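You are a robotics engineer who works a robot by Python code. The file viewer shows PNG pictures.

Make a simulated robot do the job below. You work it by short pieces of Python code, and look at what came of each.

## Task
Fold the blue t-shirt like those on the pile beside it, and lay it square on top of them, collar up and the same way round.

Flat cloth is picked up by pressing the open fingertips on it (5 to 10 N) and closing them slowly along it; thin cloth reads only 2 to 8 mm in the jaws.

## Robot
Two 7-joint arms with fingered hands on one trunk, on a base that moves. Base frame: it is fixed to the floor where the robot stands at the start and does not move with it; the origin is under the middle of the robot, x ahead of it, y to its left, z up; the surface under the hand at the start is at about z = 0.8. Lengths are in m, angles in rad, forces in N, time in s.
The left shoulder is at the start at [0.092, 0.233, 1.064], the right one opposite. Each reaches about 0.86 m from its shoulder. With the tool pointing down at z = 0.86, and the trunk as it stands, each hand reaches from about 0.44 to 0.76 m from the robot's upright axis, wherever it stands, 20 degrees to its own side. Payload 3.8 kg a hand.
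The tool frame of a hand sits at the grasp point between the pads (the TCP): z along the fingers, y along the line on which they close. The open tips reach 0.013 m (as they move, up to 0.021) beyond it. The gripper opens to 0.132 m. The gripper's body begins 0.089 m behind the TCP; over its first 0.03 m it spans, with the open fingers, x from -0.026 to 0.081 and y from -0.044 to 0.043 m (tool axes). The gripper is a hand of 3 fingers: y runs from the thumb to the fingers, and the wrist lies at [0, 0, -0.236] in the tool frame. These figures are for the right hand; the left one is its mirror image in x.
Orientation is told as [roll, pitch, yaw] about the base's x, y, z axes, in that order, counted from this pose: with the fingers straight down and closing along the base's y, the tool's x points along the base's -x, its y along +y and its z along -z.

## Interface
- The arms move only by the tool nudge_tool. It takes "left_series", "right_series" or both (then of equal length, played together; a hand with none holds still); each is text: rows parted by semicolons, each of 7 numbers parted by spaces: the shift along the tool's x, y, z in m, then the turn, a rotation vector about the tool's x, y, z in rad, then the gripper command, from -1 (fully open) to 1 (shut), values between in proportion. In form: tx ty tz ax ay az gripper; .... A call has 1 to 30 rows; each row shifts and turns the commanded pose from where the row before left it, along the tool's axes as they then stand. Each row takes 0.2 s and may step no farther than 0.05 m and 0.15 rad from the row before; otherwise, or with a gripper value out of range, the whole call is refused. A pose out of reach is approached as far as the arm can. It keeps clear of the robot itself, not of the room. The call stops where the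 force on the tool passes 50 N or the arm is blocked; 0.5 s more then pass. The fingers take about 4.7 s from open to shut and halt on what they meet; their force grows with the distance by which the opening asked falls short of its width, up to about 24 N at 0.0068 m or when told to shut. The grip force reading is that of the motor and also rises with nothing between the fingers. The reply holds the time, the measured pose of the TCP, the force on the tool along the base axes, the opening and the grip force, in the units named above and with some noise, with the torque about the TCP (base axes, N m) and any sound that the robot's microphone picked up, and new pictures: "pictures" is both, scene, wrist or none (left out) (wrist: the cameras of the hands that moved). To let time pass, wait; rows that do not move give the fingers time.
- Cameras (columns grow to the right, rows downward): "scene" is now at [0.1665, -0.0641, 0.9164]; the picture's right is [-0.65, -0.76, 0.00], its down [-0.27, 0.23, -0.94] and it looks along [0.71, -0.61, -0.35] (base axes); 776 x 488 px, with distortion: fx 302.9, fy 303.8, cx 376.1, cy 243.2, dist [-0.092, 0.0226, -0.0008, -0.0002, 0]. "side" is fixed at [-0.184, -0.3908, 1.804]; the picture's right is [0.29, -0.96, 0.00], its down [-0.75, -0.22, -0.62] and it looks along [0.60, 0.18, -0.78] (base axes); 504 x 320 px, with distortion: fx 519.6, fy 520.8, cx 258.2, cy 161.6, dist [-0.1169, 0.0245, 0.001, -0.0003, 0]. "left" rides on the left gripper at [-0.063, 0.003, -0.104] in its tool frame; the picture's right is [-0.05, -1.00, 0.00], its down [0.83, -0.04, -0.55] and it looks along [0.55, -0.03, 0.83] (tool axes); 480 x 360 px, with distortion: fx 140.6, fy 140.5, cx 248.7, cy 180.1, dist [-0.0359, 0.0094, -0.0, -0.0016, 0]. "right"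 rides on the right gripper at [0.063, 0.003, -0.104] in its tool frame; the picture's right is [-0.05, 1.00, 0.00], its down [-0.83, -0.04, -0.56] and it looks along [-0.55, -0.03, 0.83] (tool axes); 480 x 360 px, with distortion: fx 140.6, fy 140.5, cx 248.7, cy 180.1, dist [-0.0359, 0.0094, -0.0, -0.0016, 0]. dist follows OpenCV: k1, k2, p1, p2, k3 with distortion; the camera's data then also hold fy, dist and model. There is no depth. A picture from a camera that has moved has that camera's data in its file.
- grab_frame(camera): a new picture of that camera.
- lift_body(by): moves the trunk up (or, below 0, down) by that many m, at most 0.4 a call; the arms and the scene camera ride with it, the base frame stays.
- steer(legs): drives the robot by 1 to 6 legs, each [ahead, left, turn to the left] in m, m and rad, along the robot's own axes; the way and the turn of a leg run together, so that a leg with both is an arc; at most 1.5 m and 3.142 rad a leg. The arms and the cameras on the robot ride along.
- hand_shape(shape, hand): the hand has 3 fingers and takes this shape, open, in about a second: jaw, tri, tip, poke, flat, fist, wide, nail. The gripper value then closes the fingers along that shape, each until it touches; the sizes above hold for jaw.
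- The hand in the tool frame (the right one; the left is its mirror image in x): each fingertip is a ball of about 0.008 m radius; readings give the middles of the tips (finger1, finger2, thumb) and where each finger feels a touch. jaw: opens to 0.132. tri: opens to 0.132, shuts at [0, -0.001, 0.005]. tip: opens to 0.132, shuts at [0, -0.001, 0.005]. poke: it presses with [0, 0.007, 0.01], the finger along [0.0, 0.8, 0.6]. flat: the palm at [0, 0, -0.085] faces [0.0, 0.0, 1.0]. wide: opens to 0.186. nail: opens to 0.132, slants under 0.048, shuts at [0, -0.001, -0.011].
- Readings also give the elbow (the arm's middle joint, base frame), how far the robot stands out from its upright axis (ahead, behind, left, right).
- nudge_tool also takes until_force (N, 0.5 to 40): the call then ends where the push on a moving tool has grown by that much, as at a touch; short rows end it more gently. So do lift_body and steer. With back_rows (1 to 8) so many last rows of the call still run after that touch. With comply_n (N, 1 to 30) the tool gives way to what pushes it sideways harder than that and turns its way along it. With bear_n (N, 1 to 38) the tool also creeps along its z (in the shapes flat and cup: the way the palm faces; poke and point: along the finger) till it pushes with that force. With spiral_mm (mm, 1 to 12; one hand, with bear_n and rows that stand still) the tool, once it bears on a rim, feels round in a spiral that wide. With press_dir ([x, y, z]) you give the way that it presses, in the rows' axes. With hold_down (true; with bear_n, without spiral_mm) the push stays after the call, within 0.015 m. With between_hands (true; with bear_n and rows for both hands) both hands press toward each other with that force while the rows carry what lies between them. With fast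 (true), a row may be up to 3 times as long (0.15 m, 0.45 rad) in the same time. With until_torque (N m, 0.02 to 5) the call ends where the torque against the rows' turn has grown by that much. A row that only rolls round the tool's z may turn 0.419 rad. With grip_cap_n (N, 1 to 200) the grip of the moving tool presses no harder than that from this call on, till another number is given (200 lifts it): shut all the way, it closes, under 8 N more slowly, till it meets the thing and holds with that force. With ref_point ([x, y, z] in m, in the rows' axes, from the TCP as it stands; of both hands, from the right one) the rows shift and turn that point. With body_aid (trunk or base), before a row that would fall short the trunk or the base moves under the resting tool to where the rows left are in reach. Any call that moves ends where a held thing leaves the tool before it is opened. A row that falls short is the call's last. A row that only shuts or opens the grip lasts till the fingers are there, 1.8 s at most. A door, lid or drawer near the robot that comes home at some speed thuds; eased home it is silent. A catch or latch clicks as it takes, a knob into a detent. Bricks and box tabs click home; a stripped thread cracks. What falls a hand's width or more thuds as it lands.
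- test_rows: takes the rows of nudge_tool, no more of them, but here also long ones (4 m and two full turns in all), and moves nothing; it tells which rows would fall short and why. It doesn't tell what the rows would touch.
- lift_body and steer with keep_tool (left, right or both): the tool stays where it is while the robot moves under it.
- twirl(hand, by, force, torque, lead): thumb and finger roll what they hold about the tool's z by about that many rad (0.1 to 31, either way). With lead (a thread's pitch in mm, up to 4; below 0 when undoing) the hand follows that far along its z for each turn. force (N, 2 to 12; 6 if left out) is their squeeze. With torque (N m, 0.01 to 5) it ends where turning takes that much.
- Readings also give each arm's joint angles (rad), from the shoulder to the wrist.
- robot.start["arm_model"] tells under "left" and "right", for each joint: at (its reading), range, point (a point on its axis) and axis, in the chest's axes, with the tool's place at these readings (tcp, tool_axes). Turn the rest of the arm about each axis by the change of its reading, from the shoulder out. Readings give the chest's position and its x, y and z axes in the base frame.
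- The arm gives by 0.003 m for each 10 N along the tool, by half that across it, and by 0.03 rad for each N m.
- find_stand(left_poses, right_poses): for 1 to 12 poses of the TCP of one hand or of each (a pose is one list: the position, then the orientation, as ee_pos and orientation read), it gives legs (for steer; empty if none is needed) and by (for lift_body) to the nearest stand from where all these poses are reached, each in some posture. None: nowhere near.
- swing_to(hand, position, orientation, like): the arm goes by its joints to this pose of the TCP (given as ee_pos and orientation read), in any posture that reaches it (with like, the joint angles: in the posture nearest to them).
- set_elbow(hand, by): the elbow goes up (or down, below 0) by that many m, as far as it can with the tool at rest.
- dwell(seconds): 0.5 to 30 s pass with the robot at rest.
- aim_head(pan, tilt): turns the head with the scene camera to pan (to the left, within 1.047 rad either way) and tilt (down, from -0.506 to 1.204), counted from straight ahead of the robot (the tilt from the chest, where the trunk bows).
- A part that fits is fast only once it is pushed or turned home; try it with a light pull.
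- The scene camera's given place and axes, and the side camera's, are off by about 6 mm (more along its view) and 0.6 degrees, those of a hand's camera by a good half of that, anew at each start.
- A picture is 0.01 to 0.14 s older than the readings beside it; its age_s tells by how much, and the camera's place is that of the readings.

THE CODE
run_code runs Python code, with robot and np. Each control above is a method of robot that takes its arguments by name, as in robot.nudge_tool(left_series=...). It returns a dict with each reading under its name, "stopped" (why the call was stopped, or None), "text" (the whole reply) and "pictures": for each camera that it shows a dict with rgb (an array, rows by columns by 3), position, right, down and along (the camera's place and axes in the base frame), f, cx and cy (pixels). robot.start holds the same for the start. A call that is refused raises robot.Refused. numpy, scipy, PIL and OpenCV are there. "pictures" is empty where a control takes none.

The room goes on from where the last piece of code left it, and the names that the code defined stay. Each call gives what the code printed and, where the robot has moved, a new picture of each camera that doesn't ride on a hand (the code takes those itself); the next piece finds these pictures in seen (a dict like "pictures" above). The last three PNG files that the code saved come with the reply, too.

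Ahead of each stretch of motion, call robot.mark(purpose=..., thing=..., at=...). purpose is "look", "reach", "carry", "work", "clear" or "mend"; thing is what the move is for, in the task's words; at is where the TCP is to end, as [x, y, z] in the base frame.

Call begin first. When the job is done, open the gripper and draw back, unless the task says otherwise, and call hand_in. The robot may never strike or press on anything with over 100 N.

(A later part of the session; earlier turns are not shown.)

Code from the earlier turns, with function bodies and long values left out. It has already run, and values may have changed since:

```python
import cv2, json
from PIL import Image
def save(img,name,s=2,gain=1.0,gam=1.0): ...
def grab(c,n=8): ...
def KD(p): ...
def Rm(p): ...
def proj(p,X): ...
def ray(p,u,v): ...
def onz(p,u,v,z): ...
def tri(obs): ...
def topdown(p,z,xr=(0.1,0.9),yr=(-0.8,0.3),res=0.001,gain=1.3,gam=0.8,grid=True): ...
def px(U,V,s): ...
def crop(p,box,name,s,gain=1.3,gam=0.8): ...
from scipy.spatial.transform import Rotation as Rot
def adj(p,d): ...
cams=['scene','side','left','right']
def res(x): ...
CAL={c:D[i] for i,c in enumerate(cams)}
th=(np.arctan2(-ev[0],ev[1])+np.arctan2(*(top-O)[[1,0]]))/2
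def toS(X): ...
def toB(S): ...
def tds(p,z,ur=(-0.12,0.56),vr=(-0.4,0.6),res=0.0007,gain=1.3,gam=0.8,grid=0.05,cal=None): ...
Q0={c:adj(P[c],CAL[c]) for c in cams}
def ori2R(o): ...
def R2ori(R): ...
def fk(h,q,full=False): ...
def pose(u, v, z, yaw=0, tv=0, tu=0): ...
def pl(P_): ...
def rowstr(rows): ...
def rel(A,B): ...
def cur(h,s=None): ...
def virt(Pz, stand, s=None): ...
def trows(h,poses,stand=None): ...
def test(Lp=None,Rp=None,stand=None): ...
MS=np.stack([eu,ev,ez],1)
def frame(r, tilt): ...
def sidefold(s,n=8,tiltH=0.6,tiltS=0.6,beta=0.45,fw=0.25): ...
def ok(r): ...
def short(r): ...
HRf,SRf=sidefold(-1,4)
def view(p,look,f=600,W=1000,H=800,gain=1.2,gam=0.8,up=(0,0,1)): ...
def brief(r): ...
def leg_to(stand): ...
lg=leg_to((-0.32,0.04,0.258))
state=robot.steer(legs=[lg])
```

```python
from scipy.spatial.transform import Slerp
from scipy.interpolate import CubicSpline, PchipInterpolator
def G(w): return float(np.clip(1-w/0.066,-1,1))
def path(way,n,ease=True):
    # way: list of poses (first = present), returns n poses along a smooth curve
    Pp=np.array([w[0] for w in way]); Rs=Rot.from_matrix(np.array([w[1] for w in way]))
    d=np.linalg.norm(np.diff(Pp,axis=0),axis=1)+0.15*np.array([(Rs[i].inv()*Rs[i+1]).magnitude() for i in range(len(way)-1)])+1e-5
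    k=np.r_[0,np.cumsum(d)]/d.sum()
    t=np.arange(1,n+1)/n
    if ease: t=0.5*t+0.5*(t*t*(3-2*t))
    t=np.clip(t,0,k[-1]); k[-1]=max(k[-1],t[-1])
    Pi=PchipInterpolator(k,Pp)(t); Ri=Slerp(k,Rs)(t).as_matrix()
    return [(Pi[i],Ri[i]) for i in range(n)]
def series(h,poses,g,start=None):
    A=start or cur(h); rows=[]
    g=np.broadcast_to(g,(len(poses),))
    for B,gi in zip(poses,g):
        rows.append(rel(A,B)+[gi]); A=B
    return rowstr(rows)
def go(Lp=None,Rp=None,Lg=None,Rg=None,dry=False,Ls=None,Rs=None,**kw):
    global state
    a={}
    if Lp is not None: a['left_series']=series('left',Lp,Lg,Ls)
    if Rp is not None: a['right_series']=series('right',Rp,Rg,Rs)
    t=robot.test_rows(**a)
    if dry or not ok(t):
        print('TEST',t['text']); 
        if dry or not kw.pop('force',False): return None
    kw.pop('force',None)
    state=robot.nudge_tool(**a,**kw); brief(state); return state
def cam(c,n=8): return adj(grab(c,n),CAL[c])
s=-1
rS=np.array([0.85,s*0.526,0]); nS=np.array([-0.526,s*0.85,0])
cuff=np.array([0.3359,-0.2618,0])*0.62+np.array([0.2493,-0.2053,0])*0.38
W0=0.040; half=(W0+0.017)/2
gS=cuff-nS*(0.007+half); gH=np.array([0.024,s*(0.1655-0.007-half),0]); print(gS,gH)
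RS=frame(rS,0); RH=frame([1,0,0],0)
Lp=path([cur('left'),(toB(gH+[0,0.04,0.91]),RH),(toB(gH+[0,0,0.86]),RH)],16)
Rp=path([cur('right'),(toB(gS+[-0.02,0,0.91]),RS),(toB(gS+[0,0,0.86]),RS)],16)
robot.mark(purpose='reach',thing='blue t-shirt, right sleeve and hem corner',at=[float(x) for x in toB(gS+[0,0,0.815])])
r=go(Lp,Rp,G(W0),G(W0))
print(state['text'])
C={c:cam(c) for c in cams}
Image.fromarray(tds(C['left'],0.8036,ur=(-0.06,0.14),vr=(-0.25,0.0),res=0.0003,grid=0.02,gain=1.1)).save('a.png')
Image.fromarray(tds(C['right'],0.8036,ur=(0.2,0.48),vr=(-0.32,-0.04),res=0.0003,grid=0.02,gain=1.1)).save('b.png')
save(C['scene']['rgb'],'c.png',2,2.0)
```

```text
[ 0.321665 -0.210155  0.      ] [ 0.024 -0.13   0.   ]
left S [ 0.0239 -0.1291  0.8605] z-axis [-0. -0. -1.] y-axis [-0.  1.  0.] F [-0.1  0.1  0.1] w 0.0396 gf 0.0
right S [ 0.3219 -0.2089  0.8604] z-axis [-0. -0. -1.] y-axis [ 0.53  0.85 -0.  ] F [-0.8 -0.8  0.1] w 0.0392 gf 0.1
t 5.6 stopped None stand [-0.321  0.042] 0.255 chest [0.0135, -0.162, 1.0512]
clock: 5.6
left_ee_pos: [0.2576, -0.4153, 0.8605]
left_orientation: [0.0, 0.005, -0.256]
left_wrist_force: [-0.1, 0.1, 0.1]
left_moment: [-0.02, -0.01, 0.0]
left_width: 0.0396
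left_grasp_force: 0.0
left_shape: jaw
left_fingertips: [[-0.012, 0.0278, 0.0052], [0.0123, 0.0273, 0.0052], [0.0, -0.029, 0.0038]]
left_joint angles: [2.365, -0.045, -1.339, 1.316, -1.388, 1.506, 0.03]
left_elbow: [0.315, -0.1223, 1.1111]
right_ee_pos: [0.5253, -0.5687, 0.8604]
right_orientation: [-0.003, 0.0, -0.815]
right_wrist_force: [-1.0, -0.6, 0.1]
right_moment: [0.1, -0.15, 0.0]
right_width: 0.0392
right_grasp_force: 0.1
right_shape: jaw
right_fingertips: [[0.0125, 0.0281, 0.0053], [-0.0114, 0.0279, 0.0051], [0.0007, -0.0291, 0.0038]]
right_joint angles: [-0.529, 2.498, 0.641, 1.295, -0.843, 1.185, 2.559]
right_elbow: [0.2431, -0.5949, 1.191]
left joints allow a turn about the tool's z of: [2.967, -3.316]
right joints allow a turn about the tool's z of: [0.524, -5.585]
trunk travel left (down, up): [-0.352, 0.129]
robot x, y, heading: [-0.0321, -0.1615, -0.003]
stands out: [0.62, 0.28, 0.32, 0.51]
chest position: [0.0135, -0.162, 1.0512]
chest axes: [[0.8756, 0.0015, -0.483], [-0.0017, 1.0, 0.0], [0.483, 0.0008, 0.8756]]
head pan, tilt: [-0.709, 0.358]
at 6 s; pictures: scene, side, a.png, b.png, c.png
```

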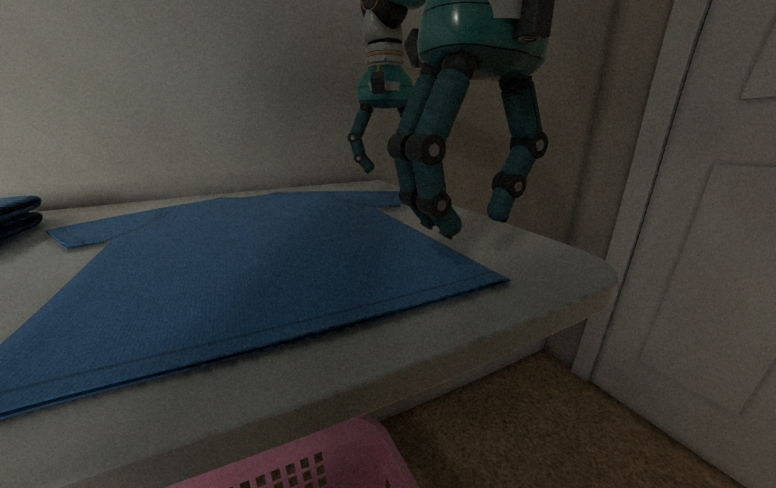

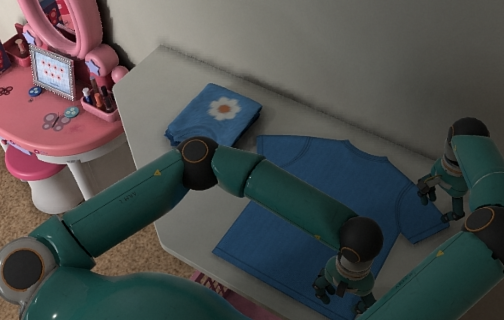

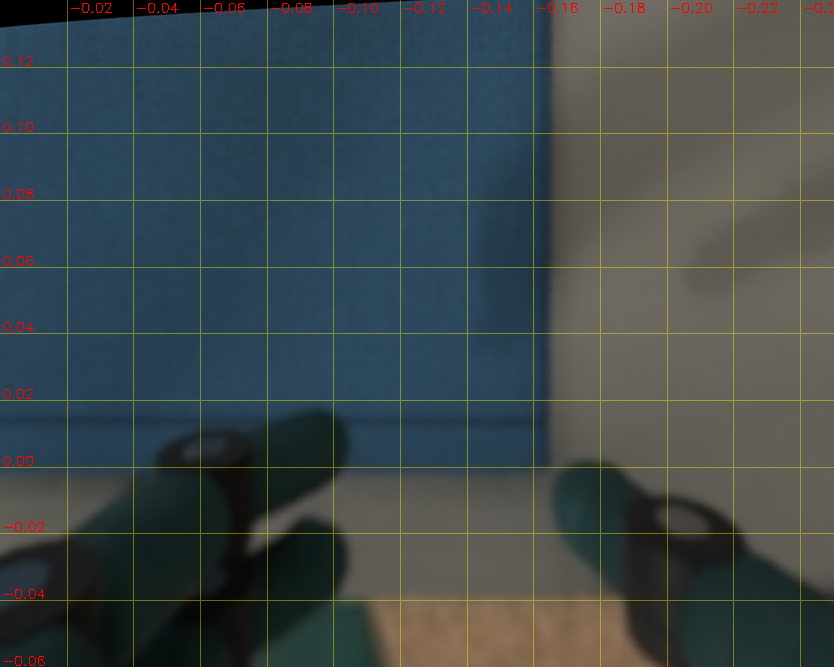

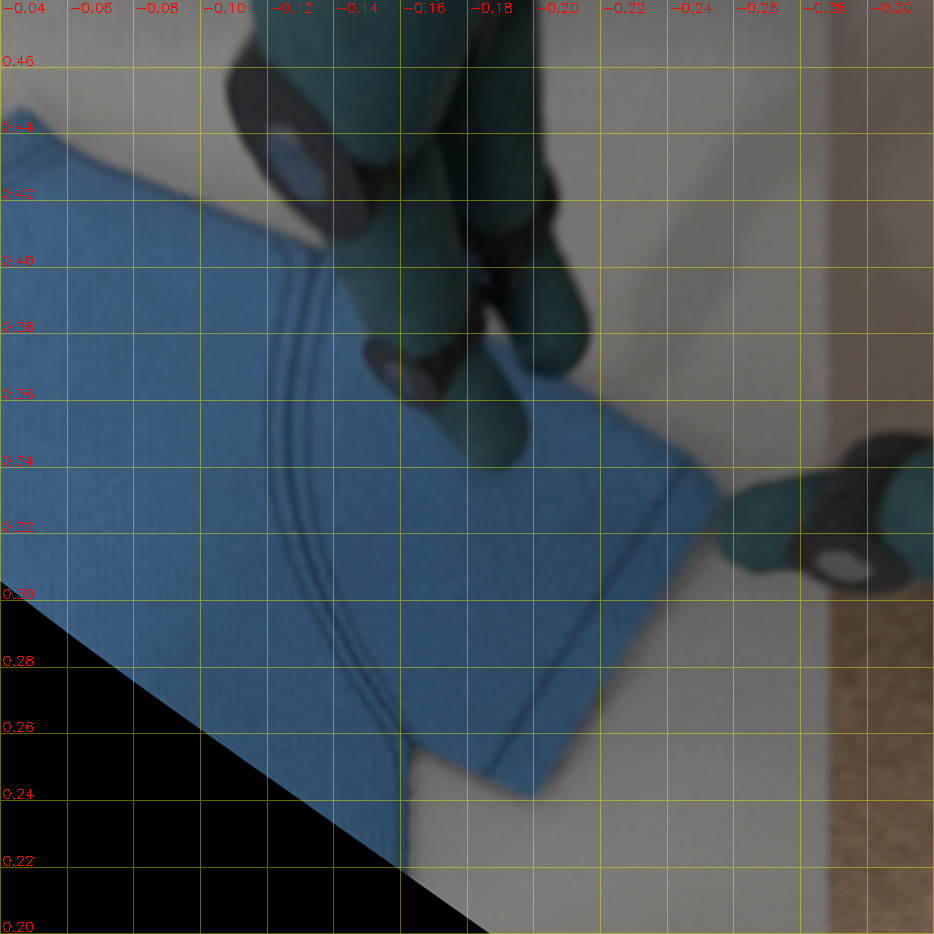

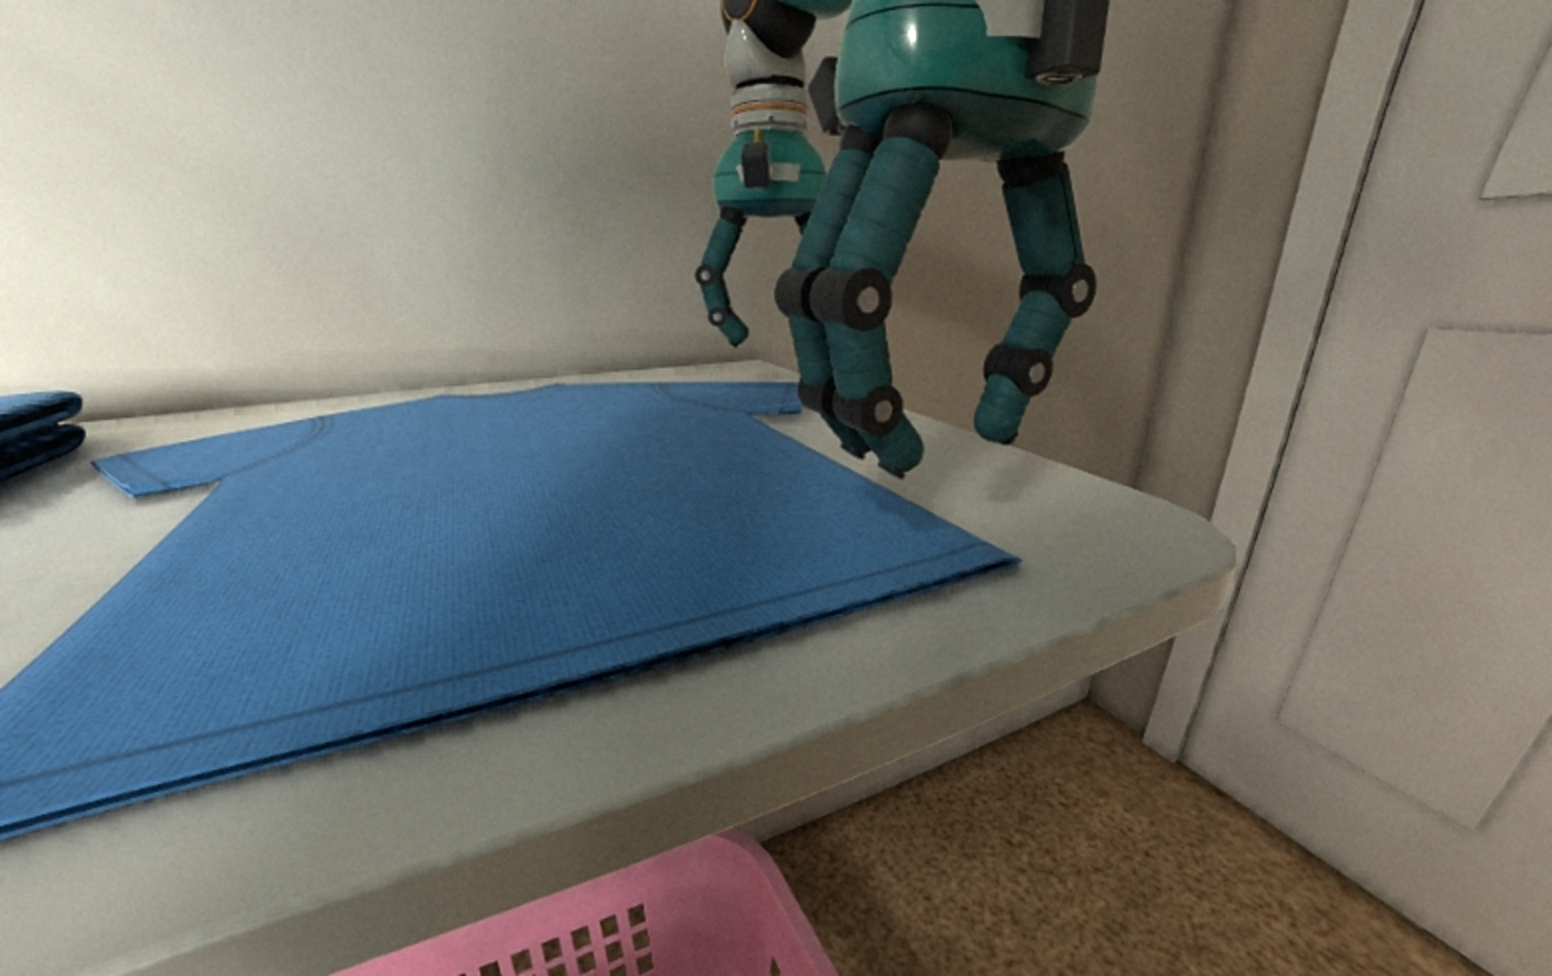

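```python
cuff=np.array([0.332,-0.257,0])*0.62+np.array([0.241,-0.200,0])*0.38
gS=cuff-nS*(0.007+half); print(gS)
Lp=path([cur('left'),(toB(gH+[0,0,0.822]),RH)],4)
Rp=path([cur('right'),(toB(gS+[0,0,0.822]),RS)],4)
r=go(Lp,Rp,G(W0),G(W0))
still=rowstr([[0,0,0,0,0,0,G(W0)]]*5)
state=robot.nudge_tool(left_series=still,right_series=still,bear_n=7); brief(state); print(state['text'])
C={c:cam(c) for c in cams}
save(C['left']['rgb'][40:280,90:410],'a.png',4,1.3)
save(C['right']['rgb'][40:280,90:410],'b.png',4,1.3)
save(C['scene']['rgb'][130:340,300:620],'c.png',4,2.0)
```

```text
[ 0.316093 -0.205165  0.      ]
left S [ 0.0242 -0.1297  0.8214] z-axis [ 0.01 -0.   -1.  ] y-axis [-0.  1. -0.] F [-0.1  0.1 -0.2] w 0.0396 gf 0.2
right S [ 0.3161 -0.2054  0.8218] z-axis [-0. -0. -1.] y-axis [ 0.53  0.85 -0.  ] F [-0.4 -0.  -0.2] w 0.0392 gf 0.2
t 6.9 stopped None stand [-0.321  0.042] 0.255 chest [0.0135, -0.1621, 1.0512]
left S [ 0.0241 -0.1292  0.8159] z-axis [ 0.  0. -1.] y-axis [-0.  1.  0.] F [0.6 0.5 6.8] w 0.0398 gf 0.0
right S [ 0.3167 -0.2044  0.8173] z-axis [ 0.01  0.   -1.  ] y-axis [0.53 0.85 0.01] F [-1.2 -0.2  8.9] w 0.0398 gf 0.0
t 8.1 stopped None stand [-0.321  0.042] 0.255 chest [0.0128, -0.1614, 1.0514]
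clock: 8.1
left_ee_pos: [0.2578, -0.4155, 0.8159]
left_orientation: [0.0, -0.005, -0.255]
left_wrist_force: [0.7, 0.3, 6.8]
left_mean force: [0.26, 0.1, 3.33]
left_moment: [0.16, -0.06, -0.02]
left_width: 0.0398
left_grasp_force: 0.0
left_shape: jaw
left_fingertips: [[-0.012, 0.0278, 0.0052], [0.0123, 0.0273, 0.0052], [0.0, -0.029, 0.0038]]
left_joint angles: [2.3, -0.073, -1.41, 1.325, -1.449, 1.44, 0.044]
left_elbow: [0.3161, -0.125, 1.087]
right_ee_pos: [0.5214, -0.563, 0.8173]
right_orientation: [0.007, -0.003, -0.812]
right_wrist_force: [-1.2, 0.1, 8.9]
right_mean force: [-0.62, 0.33, 3.75]
right_moment: [0.02, -0.19, 0.01]
right_width: 0.0398
right_grasp_force: 0.0
right_shape: jaw
right_fingertips: [[0.0123, 0.0267, 0.0048], [-0.0125, 0.0271, 0.0051], [0.0007, -0.0291, 0.0038]]
right_joint angles: [-0.6, 2.513, 0.623, 1.344, -0.841, 1.058, 2.573]
right_elbow: [0.251, -0.5931, 1.1801]
left joints allow a turn about the tool's z of: [2.967, -2.967]
right joints allow a turn about the tool's z of: [0.349, -5.76]
trunk travel left (down, up): [-0.352, 0.129]
robot x, y, heading: [-0.0321, -0.1615, -0.003]
stands out: [0.61, 0.28, 0.32, 0.51]
chest position: [0.0128, -0.1614, 1.0514]
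chest axes: [[0.876, 0.0013, -0.4824], [-0.0017, 1.0, -0.0005], [0.4824, 0.0013, 0.876]]
head pan, tilt: [-0.709, 0.358]
at 8 s; pictures: scene, side, a.png, b.png, c.png
```

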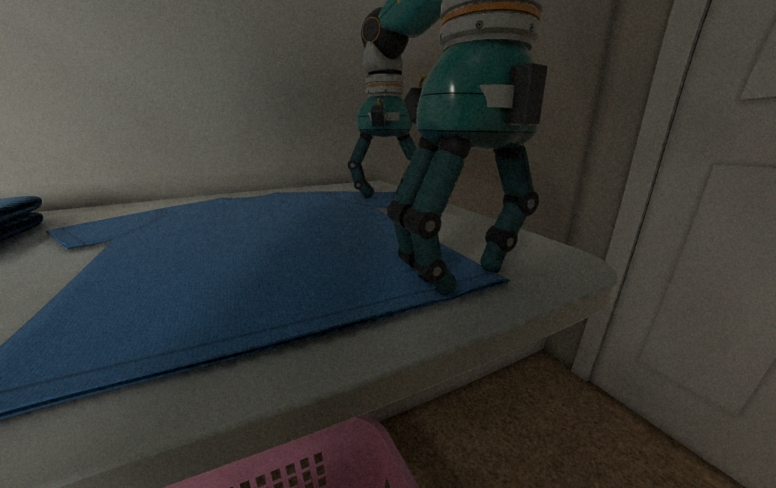

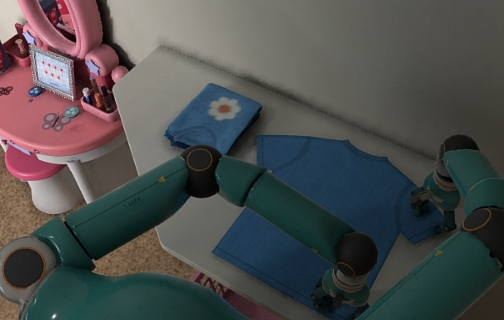

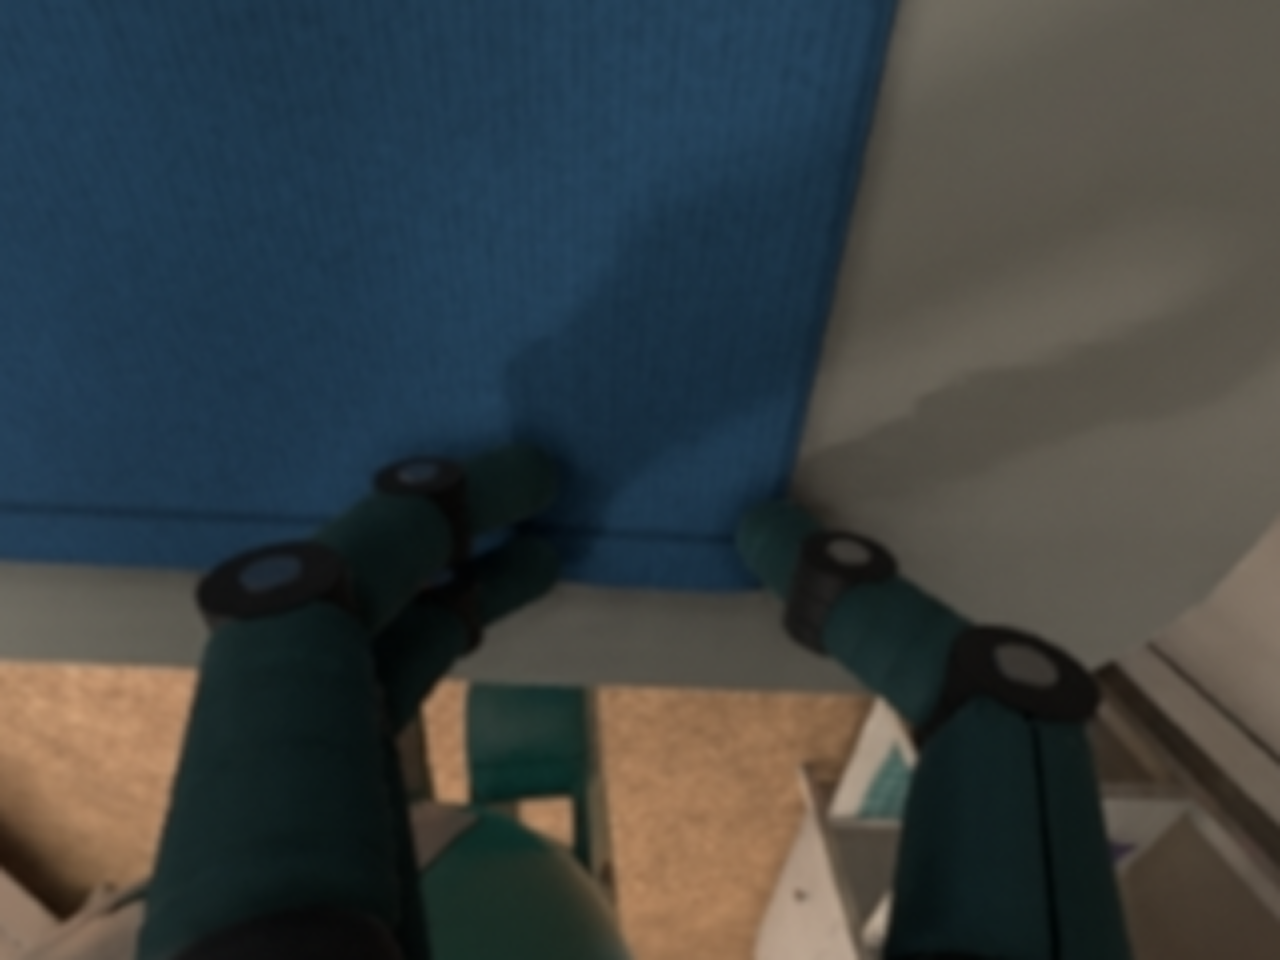

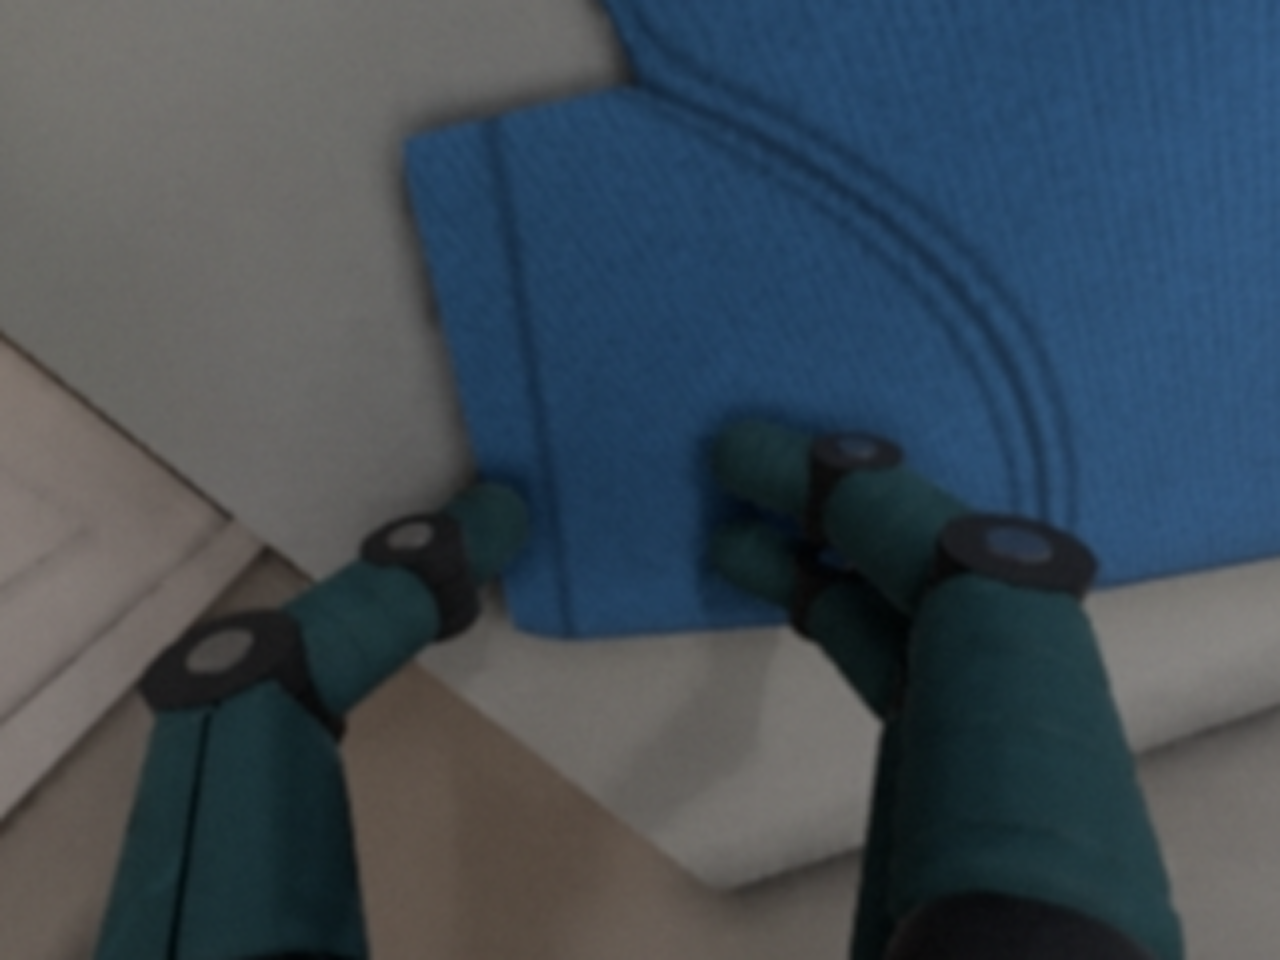

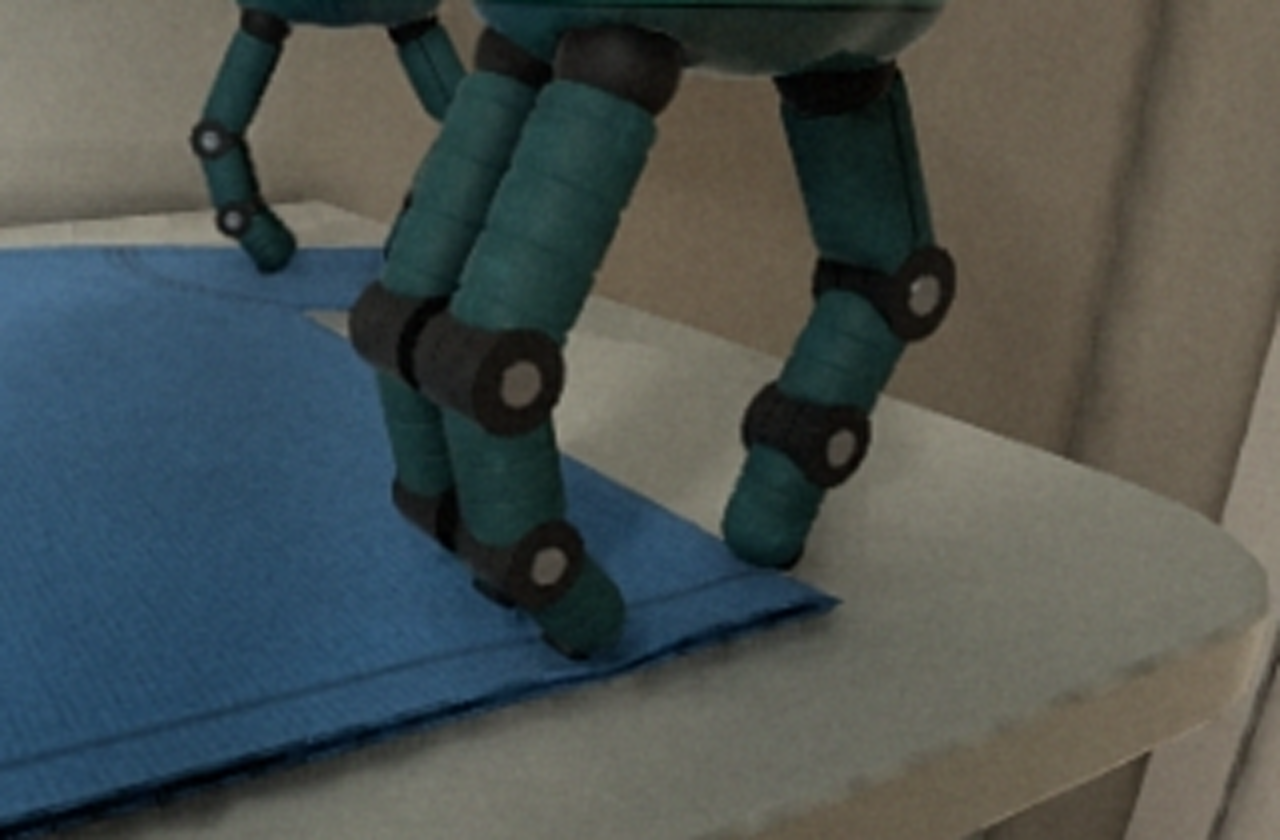

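```python
def closing(w0,side,ax0=0.0,n=8,share=0.5):
    rows=[[0,0,0,ax0,0,0,G(w0)]]
    ws=np.linspace(w0,0,n+1)[1:]; dw=w0/n
    for w in ws:
        rows.append([0,side*share*dw*(1 if w>0.004 else 0),0,0,0,0,G(w)])
    rows+= [[0,0,0,0,0,0,1]]*2
    return rowstr(rows)
robot.mark(purpose='reach',thing='blue t-shirt, right sleeve and hem corner',at=[float(x) for x in toB(gS-nS*0.018+[0,0,0.816])])
state=robot.nudge_tool(left_series=closing(W0,1,-0.035),right_series=closing(W0,1,-0.025),bear_n=7); brief(state); print(state['text'])
def look3():
    global C
    C={c:cam(c) for c in cams}
    save(C['left']['rgb'][20:280,70:430],'a.png',3.5,1.3)
    save(C['right']['rgb'][20:280,70:430],'b.png',3.5,1.3)
    save(C['scene']['rgb'][100:400,100:620],'c.png',3,2.0)
look3()
```

```text
left S [ 0.024  -0.1138  0.8134] z-axis [ 0.    0.03 -1.  ] y-axis [-0.    1.    0.03] F [-0.  -2.3  7.8] w 0.0106 gf 23.8
right S [ 0.3252 -0.1903  0.8156] z-axis [ 0.02  0.02 -1.  ] y-axis [0.53 0.85 0.03] F [-1.1 -1.1  6.9] w 0.0076 gf 23.9
t 10.7 stopped None stand [-0.321  0.042] 0.255 chest [0.0126, -0.1617, 1.0513]
clock: 10.7
left_ee_pos: [0.2616, -0.4006, 0.8134]
left_orientation: [0.026, -0.003, -0.255]
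left_wrist_force: [-0.6, -2.2, 7.8]
left_mean force: [-0.31, -2.2, 7.85]
left_moment: [0.01, -0.08, -0.01]
left_width: 0.0106
left_grasp_force: 23.8
left_shape: jaw
left_fingertips: [[-0.0124, 0.0087, 0.0041], [0.0118, 0.0075, 0.0039], [0.0004, -0.0055, -0.0002]]
left_joint angles: [2.295, -0.042, -1.424, 1.37, -1.445, 1.452, 0.056]
left_elbow: [0.322, -0.1162, 1.0881]
right_ee_pos: [0.5333, -0.5515, 0.8156]
right_orientation: [0.028, -0.005, -0.814]
right_wrist_force: [-1.4, -0.8, 6.9]
right_mean force: [-2.08, -0.91, 7.88]
right_moment: [-0.06, -0.08, 0.01]
right_width: 0.0076
right_grasp_force: 23.9
right_shape: jaw
right_fingertips: [[0.012, 0.0067, 0.0027], [-0.012, 0.0077, 0.0028], [-0.0001, -0.0057, -0.0002]]
right_joint angles: [-0.625, 2.546, 0.639, 1.311, -0.812, 1.04, 2.567]
right_elbow: [0.259, -0.5851, 1.177]
left joints allow a turn about the tool's z of: [2.967, -2.967]
right joints allow a turn about the tool's z of: [0.349, -5.76]
trunk travel left (down, up): [-0.352, 0.129]
robot x, y, heading: [-0.0321, -0.1615, -0.003]
stands out: [0.62, 0.28, 0.32, 0.5]
chest position: [0.0126, -0.1617, 1.0513]
chest axes: [[0.876, 0.0014, -0.4823], [-0.0017, 1.0, -0.0003], [0.4823, 0.0011, 0.876]]
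head pan, tilt: [-0.709, 0.358]
at 11 s; pictures: scene, side, a.png, b.png, c.png
```

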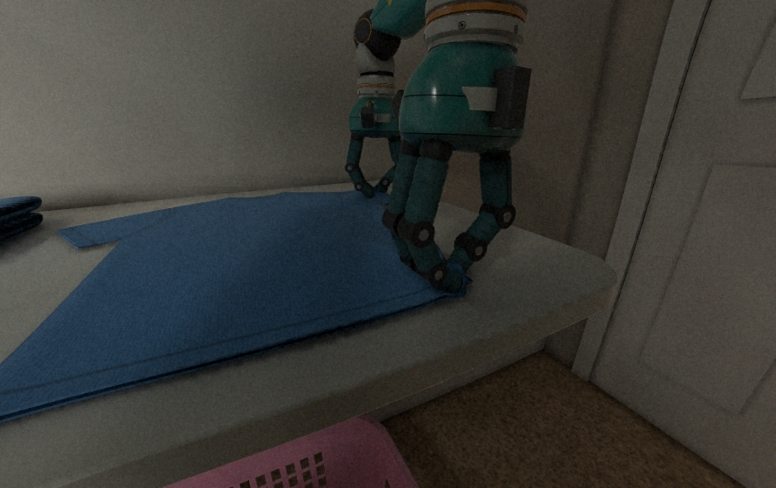

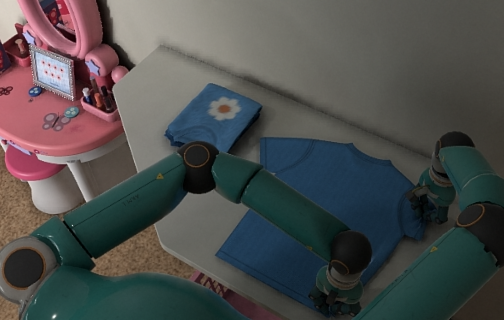

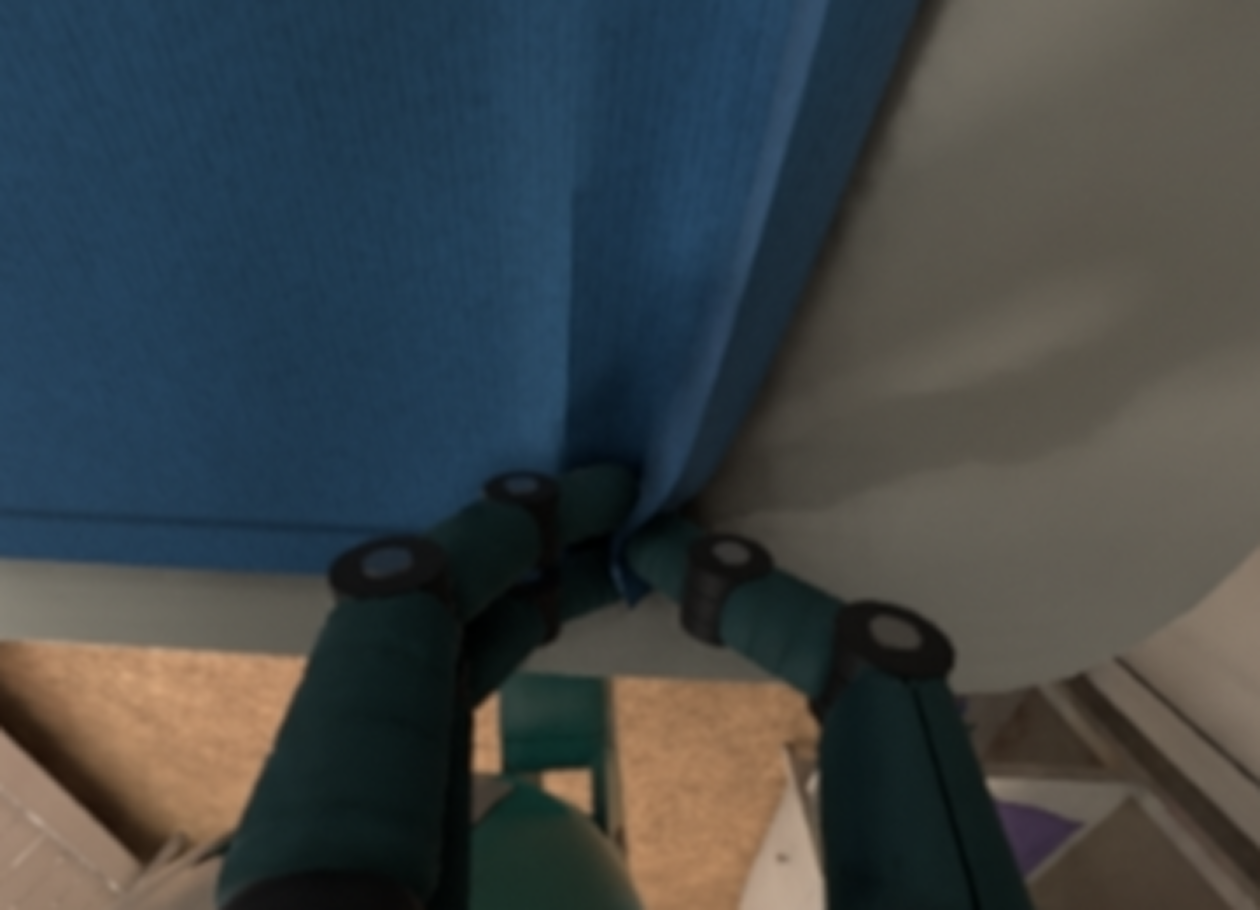

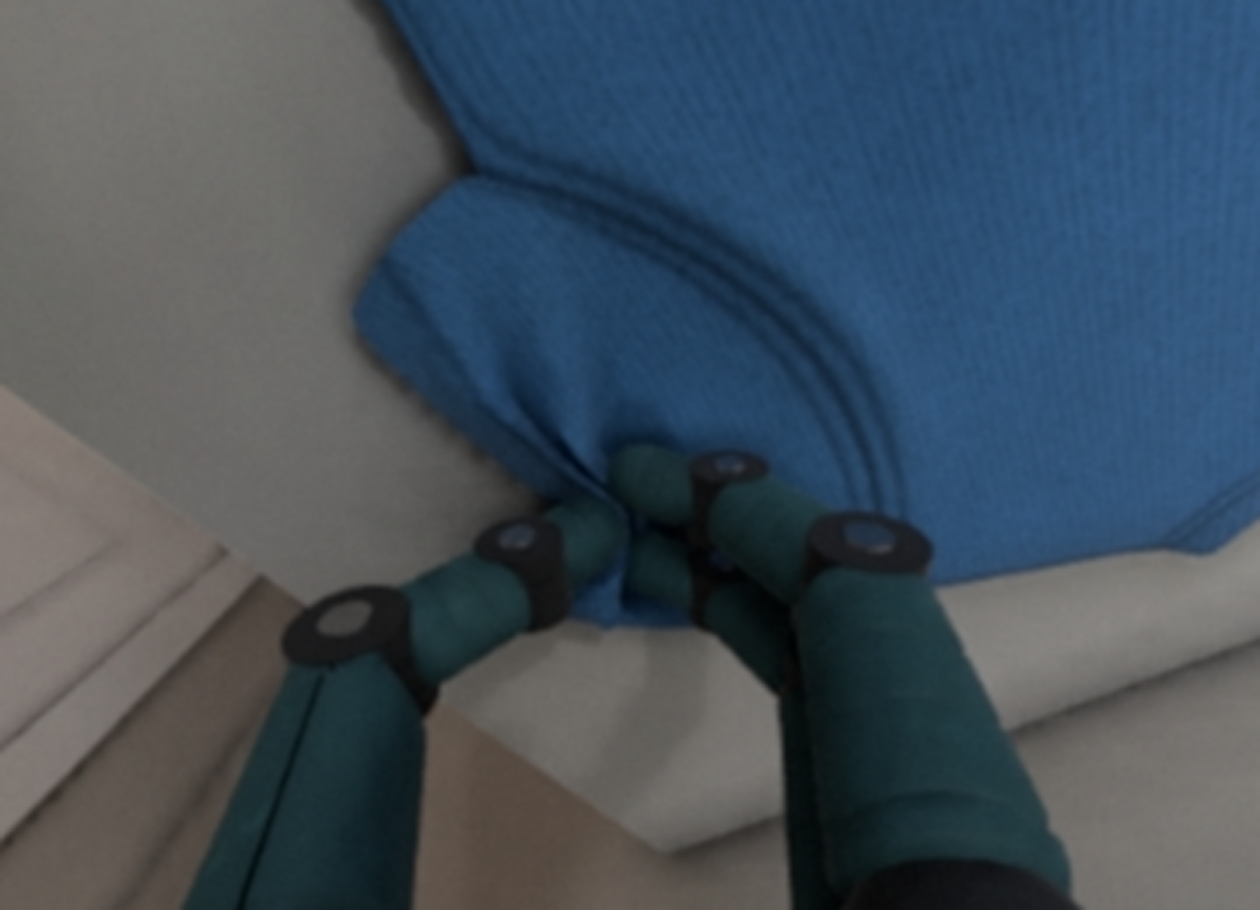

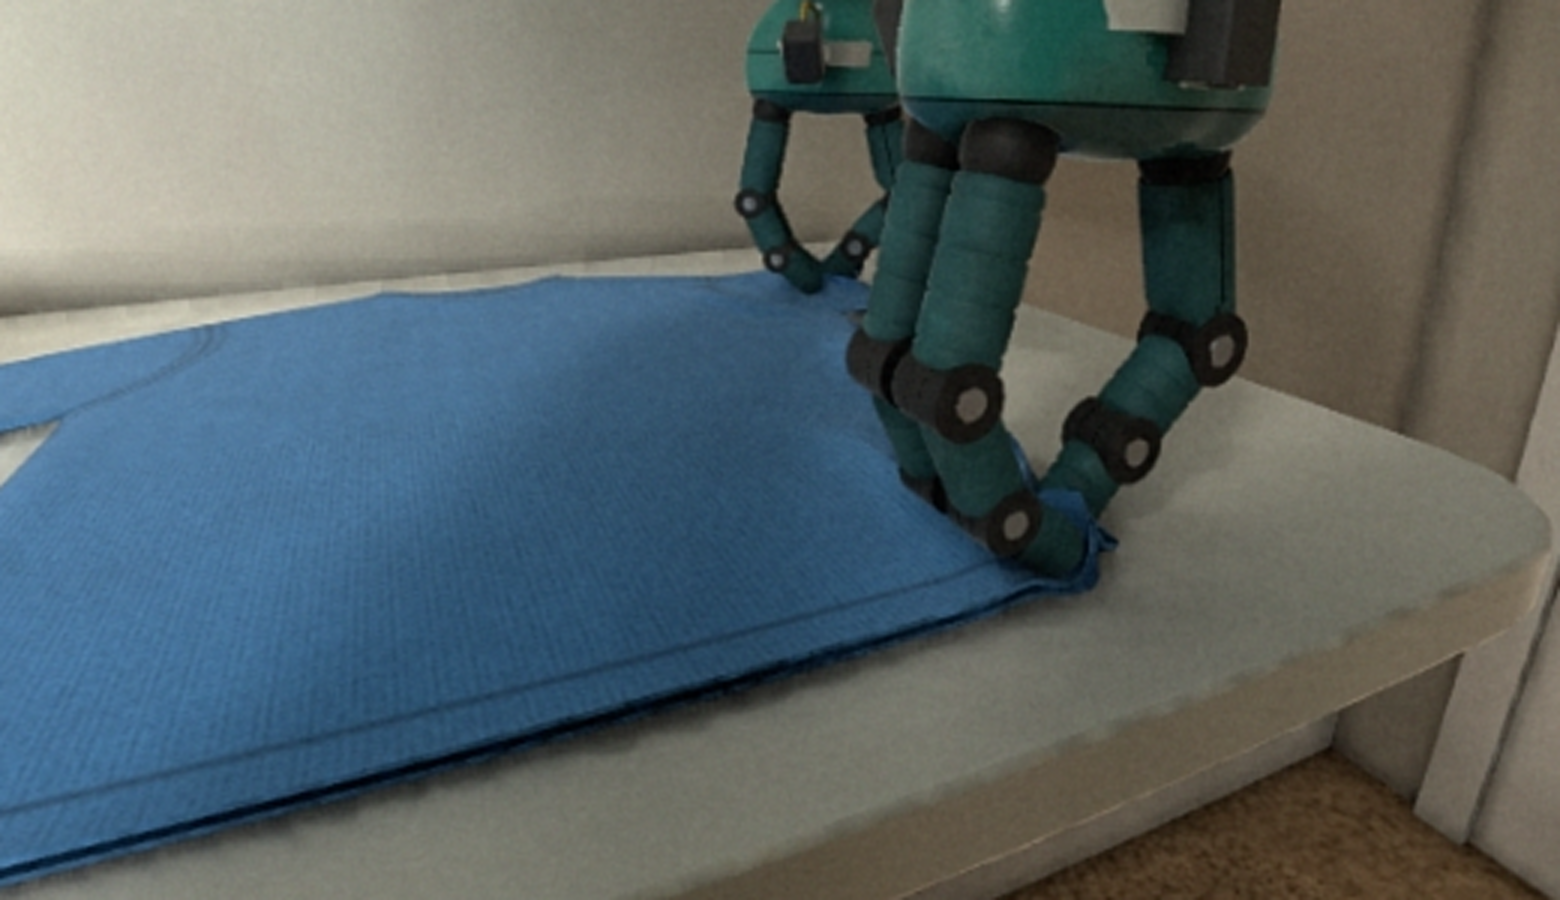

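```python
Image.fromarray(tds(C['side'],0.8036,ur=(-0.06,0.52),vr=(-0.32,0.5),res=0.0007,gain=1.6)).save('a.png')
Image.fromarray(tds(C['scene'],0.8036,ur=(-0.06,0.52),vr=(-0.32,0.32),res=0.0007,gain=2.2)).save('b.png')
crop(C['scene'],(410,230,500,310),'c.png',10,2.2)
```

```text
at 11 s; pictures: a.png, b.png, c.png
```

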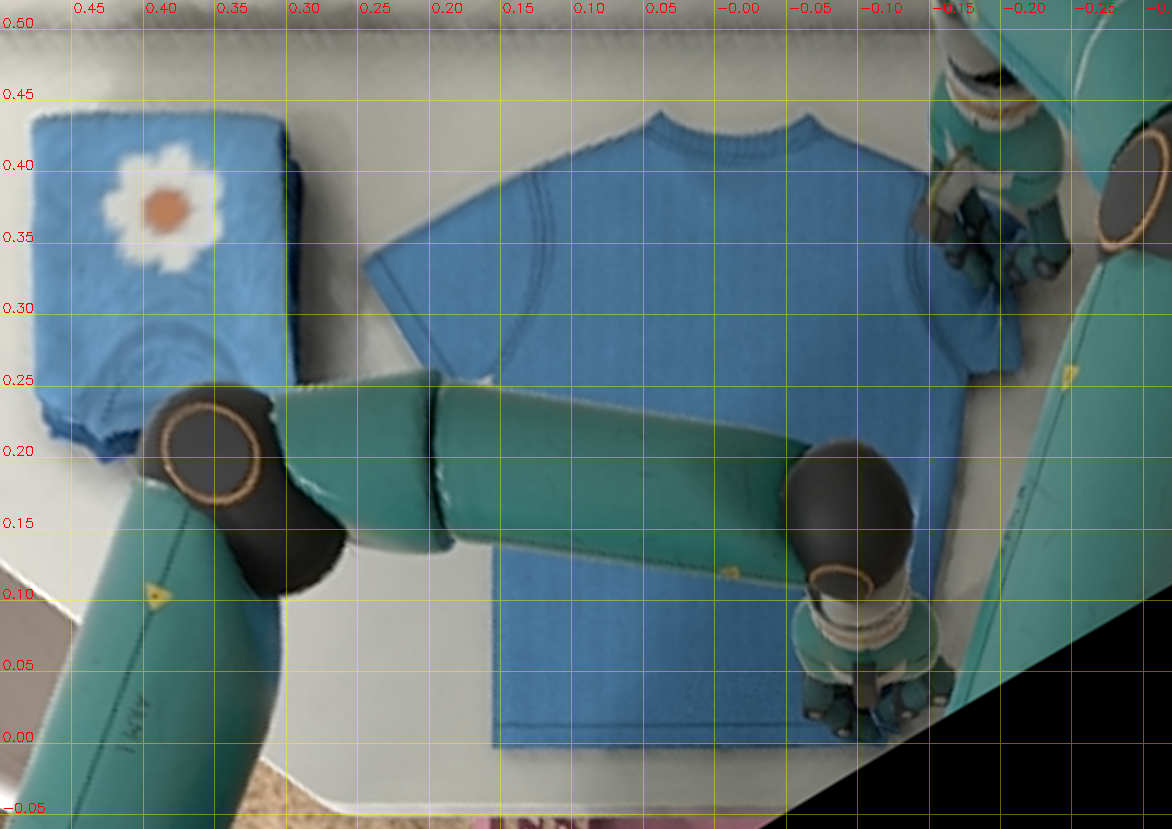

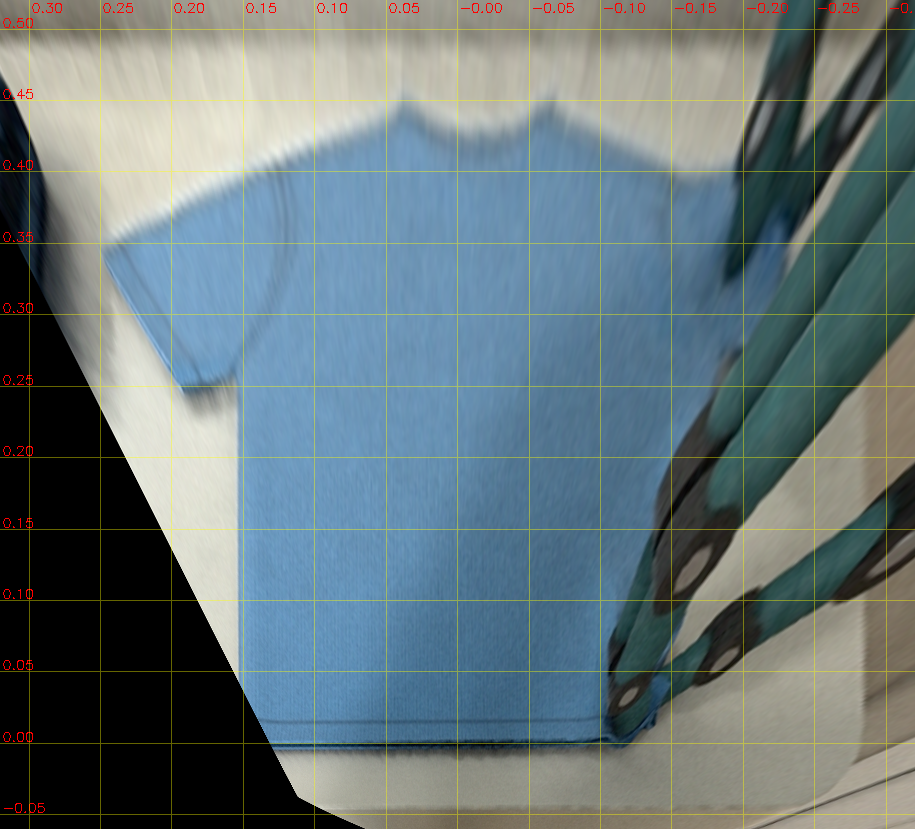

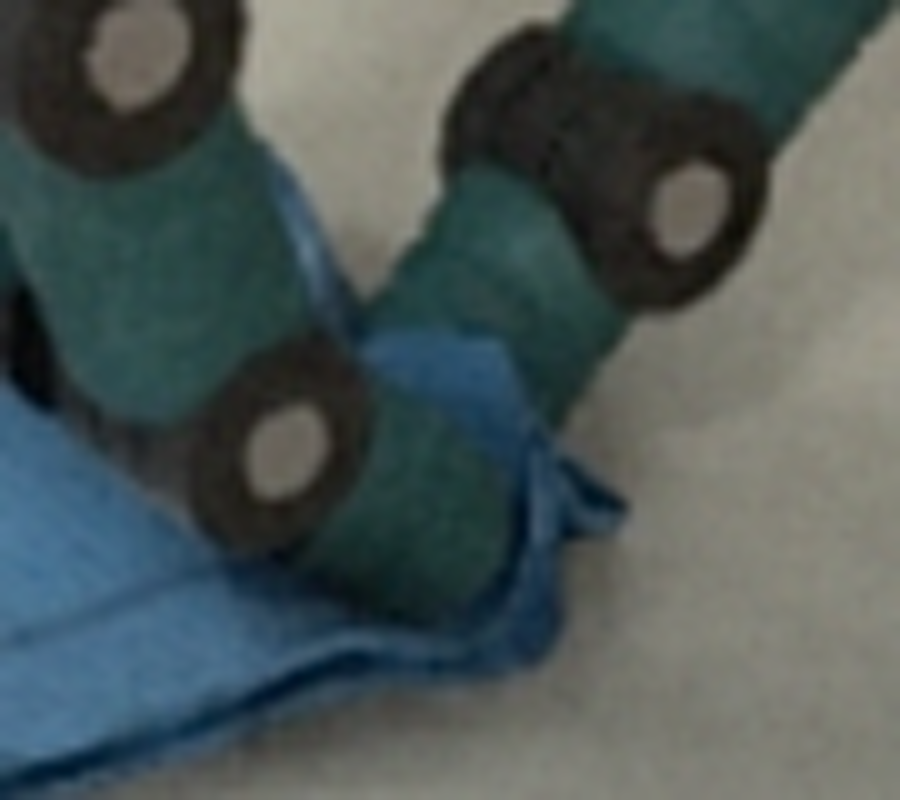

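```python
def blend(R_plan0,R_now,R_plan,f):
    # fade out the difference between the present and planned start orientation
    d=Rot.from_matrix(R_now@R_plan0.T).as_rotvec()*(1-f)
    return Rot.from_rotvec(d).as_matrix()@R_plan
def foldpaths(s,hH,hS,vH,vS,uS,alphaH=0.75,alphaS=0.75,n=16,zH=0.826,zS=0.829,beta=0.554,peakS=0.068,peakH=0.016):
    pH,RH0=cur(hH); pS,RS0=cur(hS); aH=toS(pH); aS=toS(pS)
    H=[];S_=[]
    for i in range(1,n+1):
        t=i/n; f=0.5*t+0.5*t*t*(3-2*t); ph=np.pi*f; e=(1-np.cos(ph))/2
        H.append((toB([aH[0],aH[1]+(vH-aH[1])*e,aH[2]+(zH-aH[2])*f+peakH*np.sin(ph)]),blend(frame([1,0,0],0),RH0,frame([1,0,0],s*alphaH*f),f)))
        r=[np.cos(beta),s*np.sin(beta)*np.cos(ph),np.sin(beta)*np.sin(ph)*0.6]
        S_.append((toB([aS[0]+(uS-aS[0])*f,aS[1]+(vS-aS[1])*e,aS[2]+(zS-aS[2])*f+peakS*np.sin(ph)]),blend(frame([np.cos(beta),s*np.sin(beta),0],0),RS0,frame(r,s*alphaS*f),f)))
    return H,S_
H,S_=foldpaths(-1,'left','right',-0.075,-0.002,0.322,n=18)
print(max(np.linalg.norm(rel(a,b)[3:]) for a,b in zip(S_[:-1],S_[1:])))
robot.mark(purpose='work',thing='blue t-shirt: fold the right side in',at=[float(x) for x in S_[-1][0]])
r=go(H,S_,1,1)
if r: look3()
```

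```text
0.12608331934573888
TEST right hand would fall short: row 8, 9, 10, 11, 12, 13, 14, 15, 16, 17, 18 (row 8: joint 2 at its end (1 is at the shoulder); short by 0.011 m and 0.07 rad; another posture of the arm reaches the last pose; with body_aid the robot looks for a place from which the rows are in reach)
left fingertips at the last pose, as now bent (base frame): [[0.285, -0.361, 0.815], [0.262, -0.355, 0.815], [0.271, -0.366, 0.826]]
right fingertips at the last pose, as now bent (base frame): [[0.565, -0.369, 0.819], [0.588, -0.362, 0.819], [0.579, -0.373, 0.83]]
at 11 s; pictures: scene, side
```

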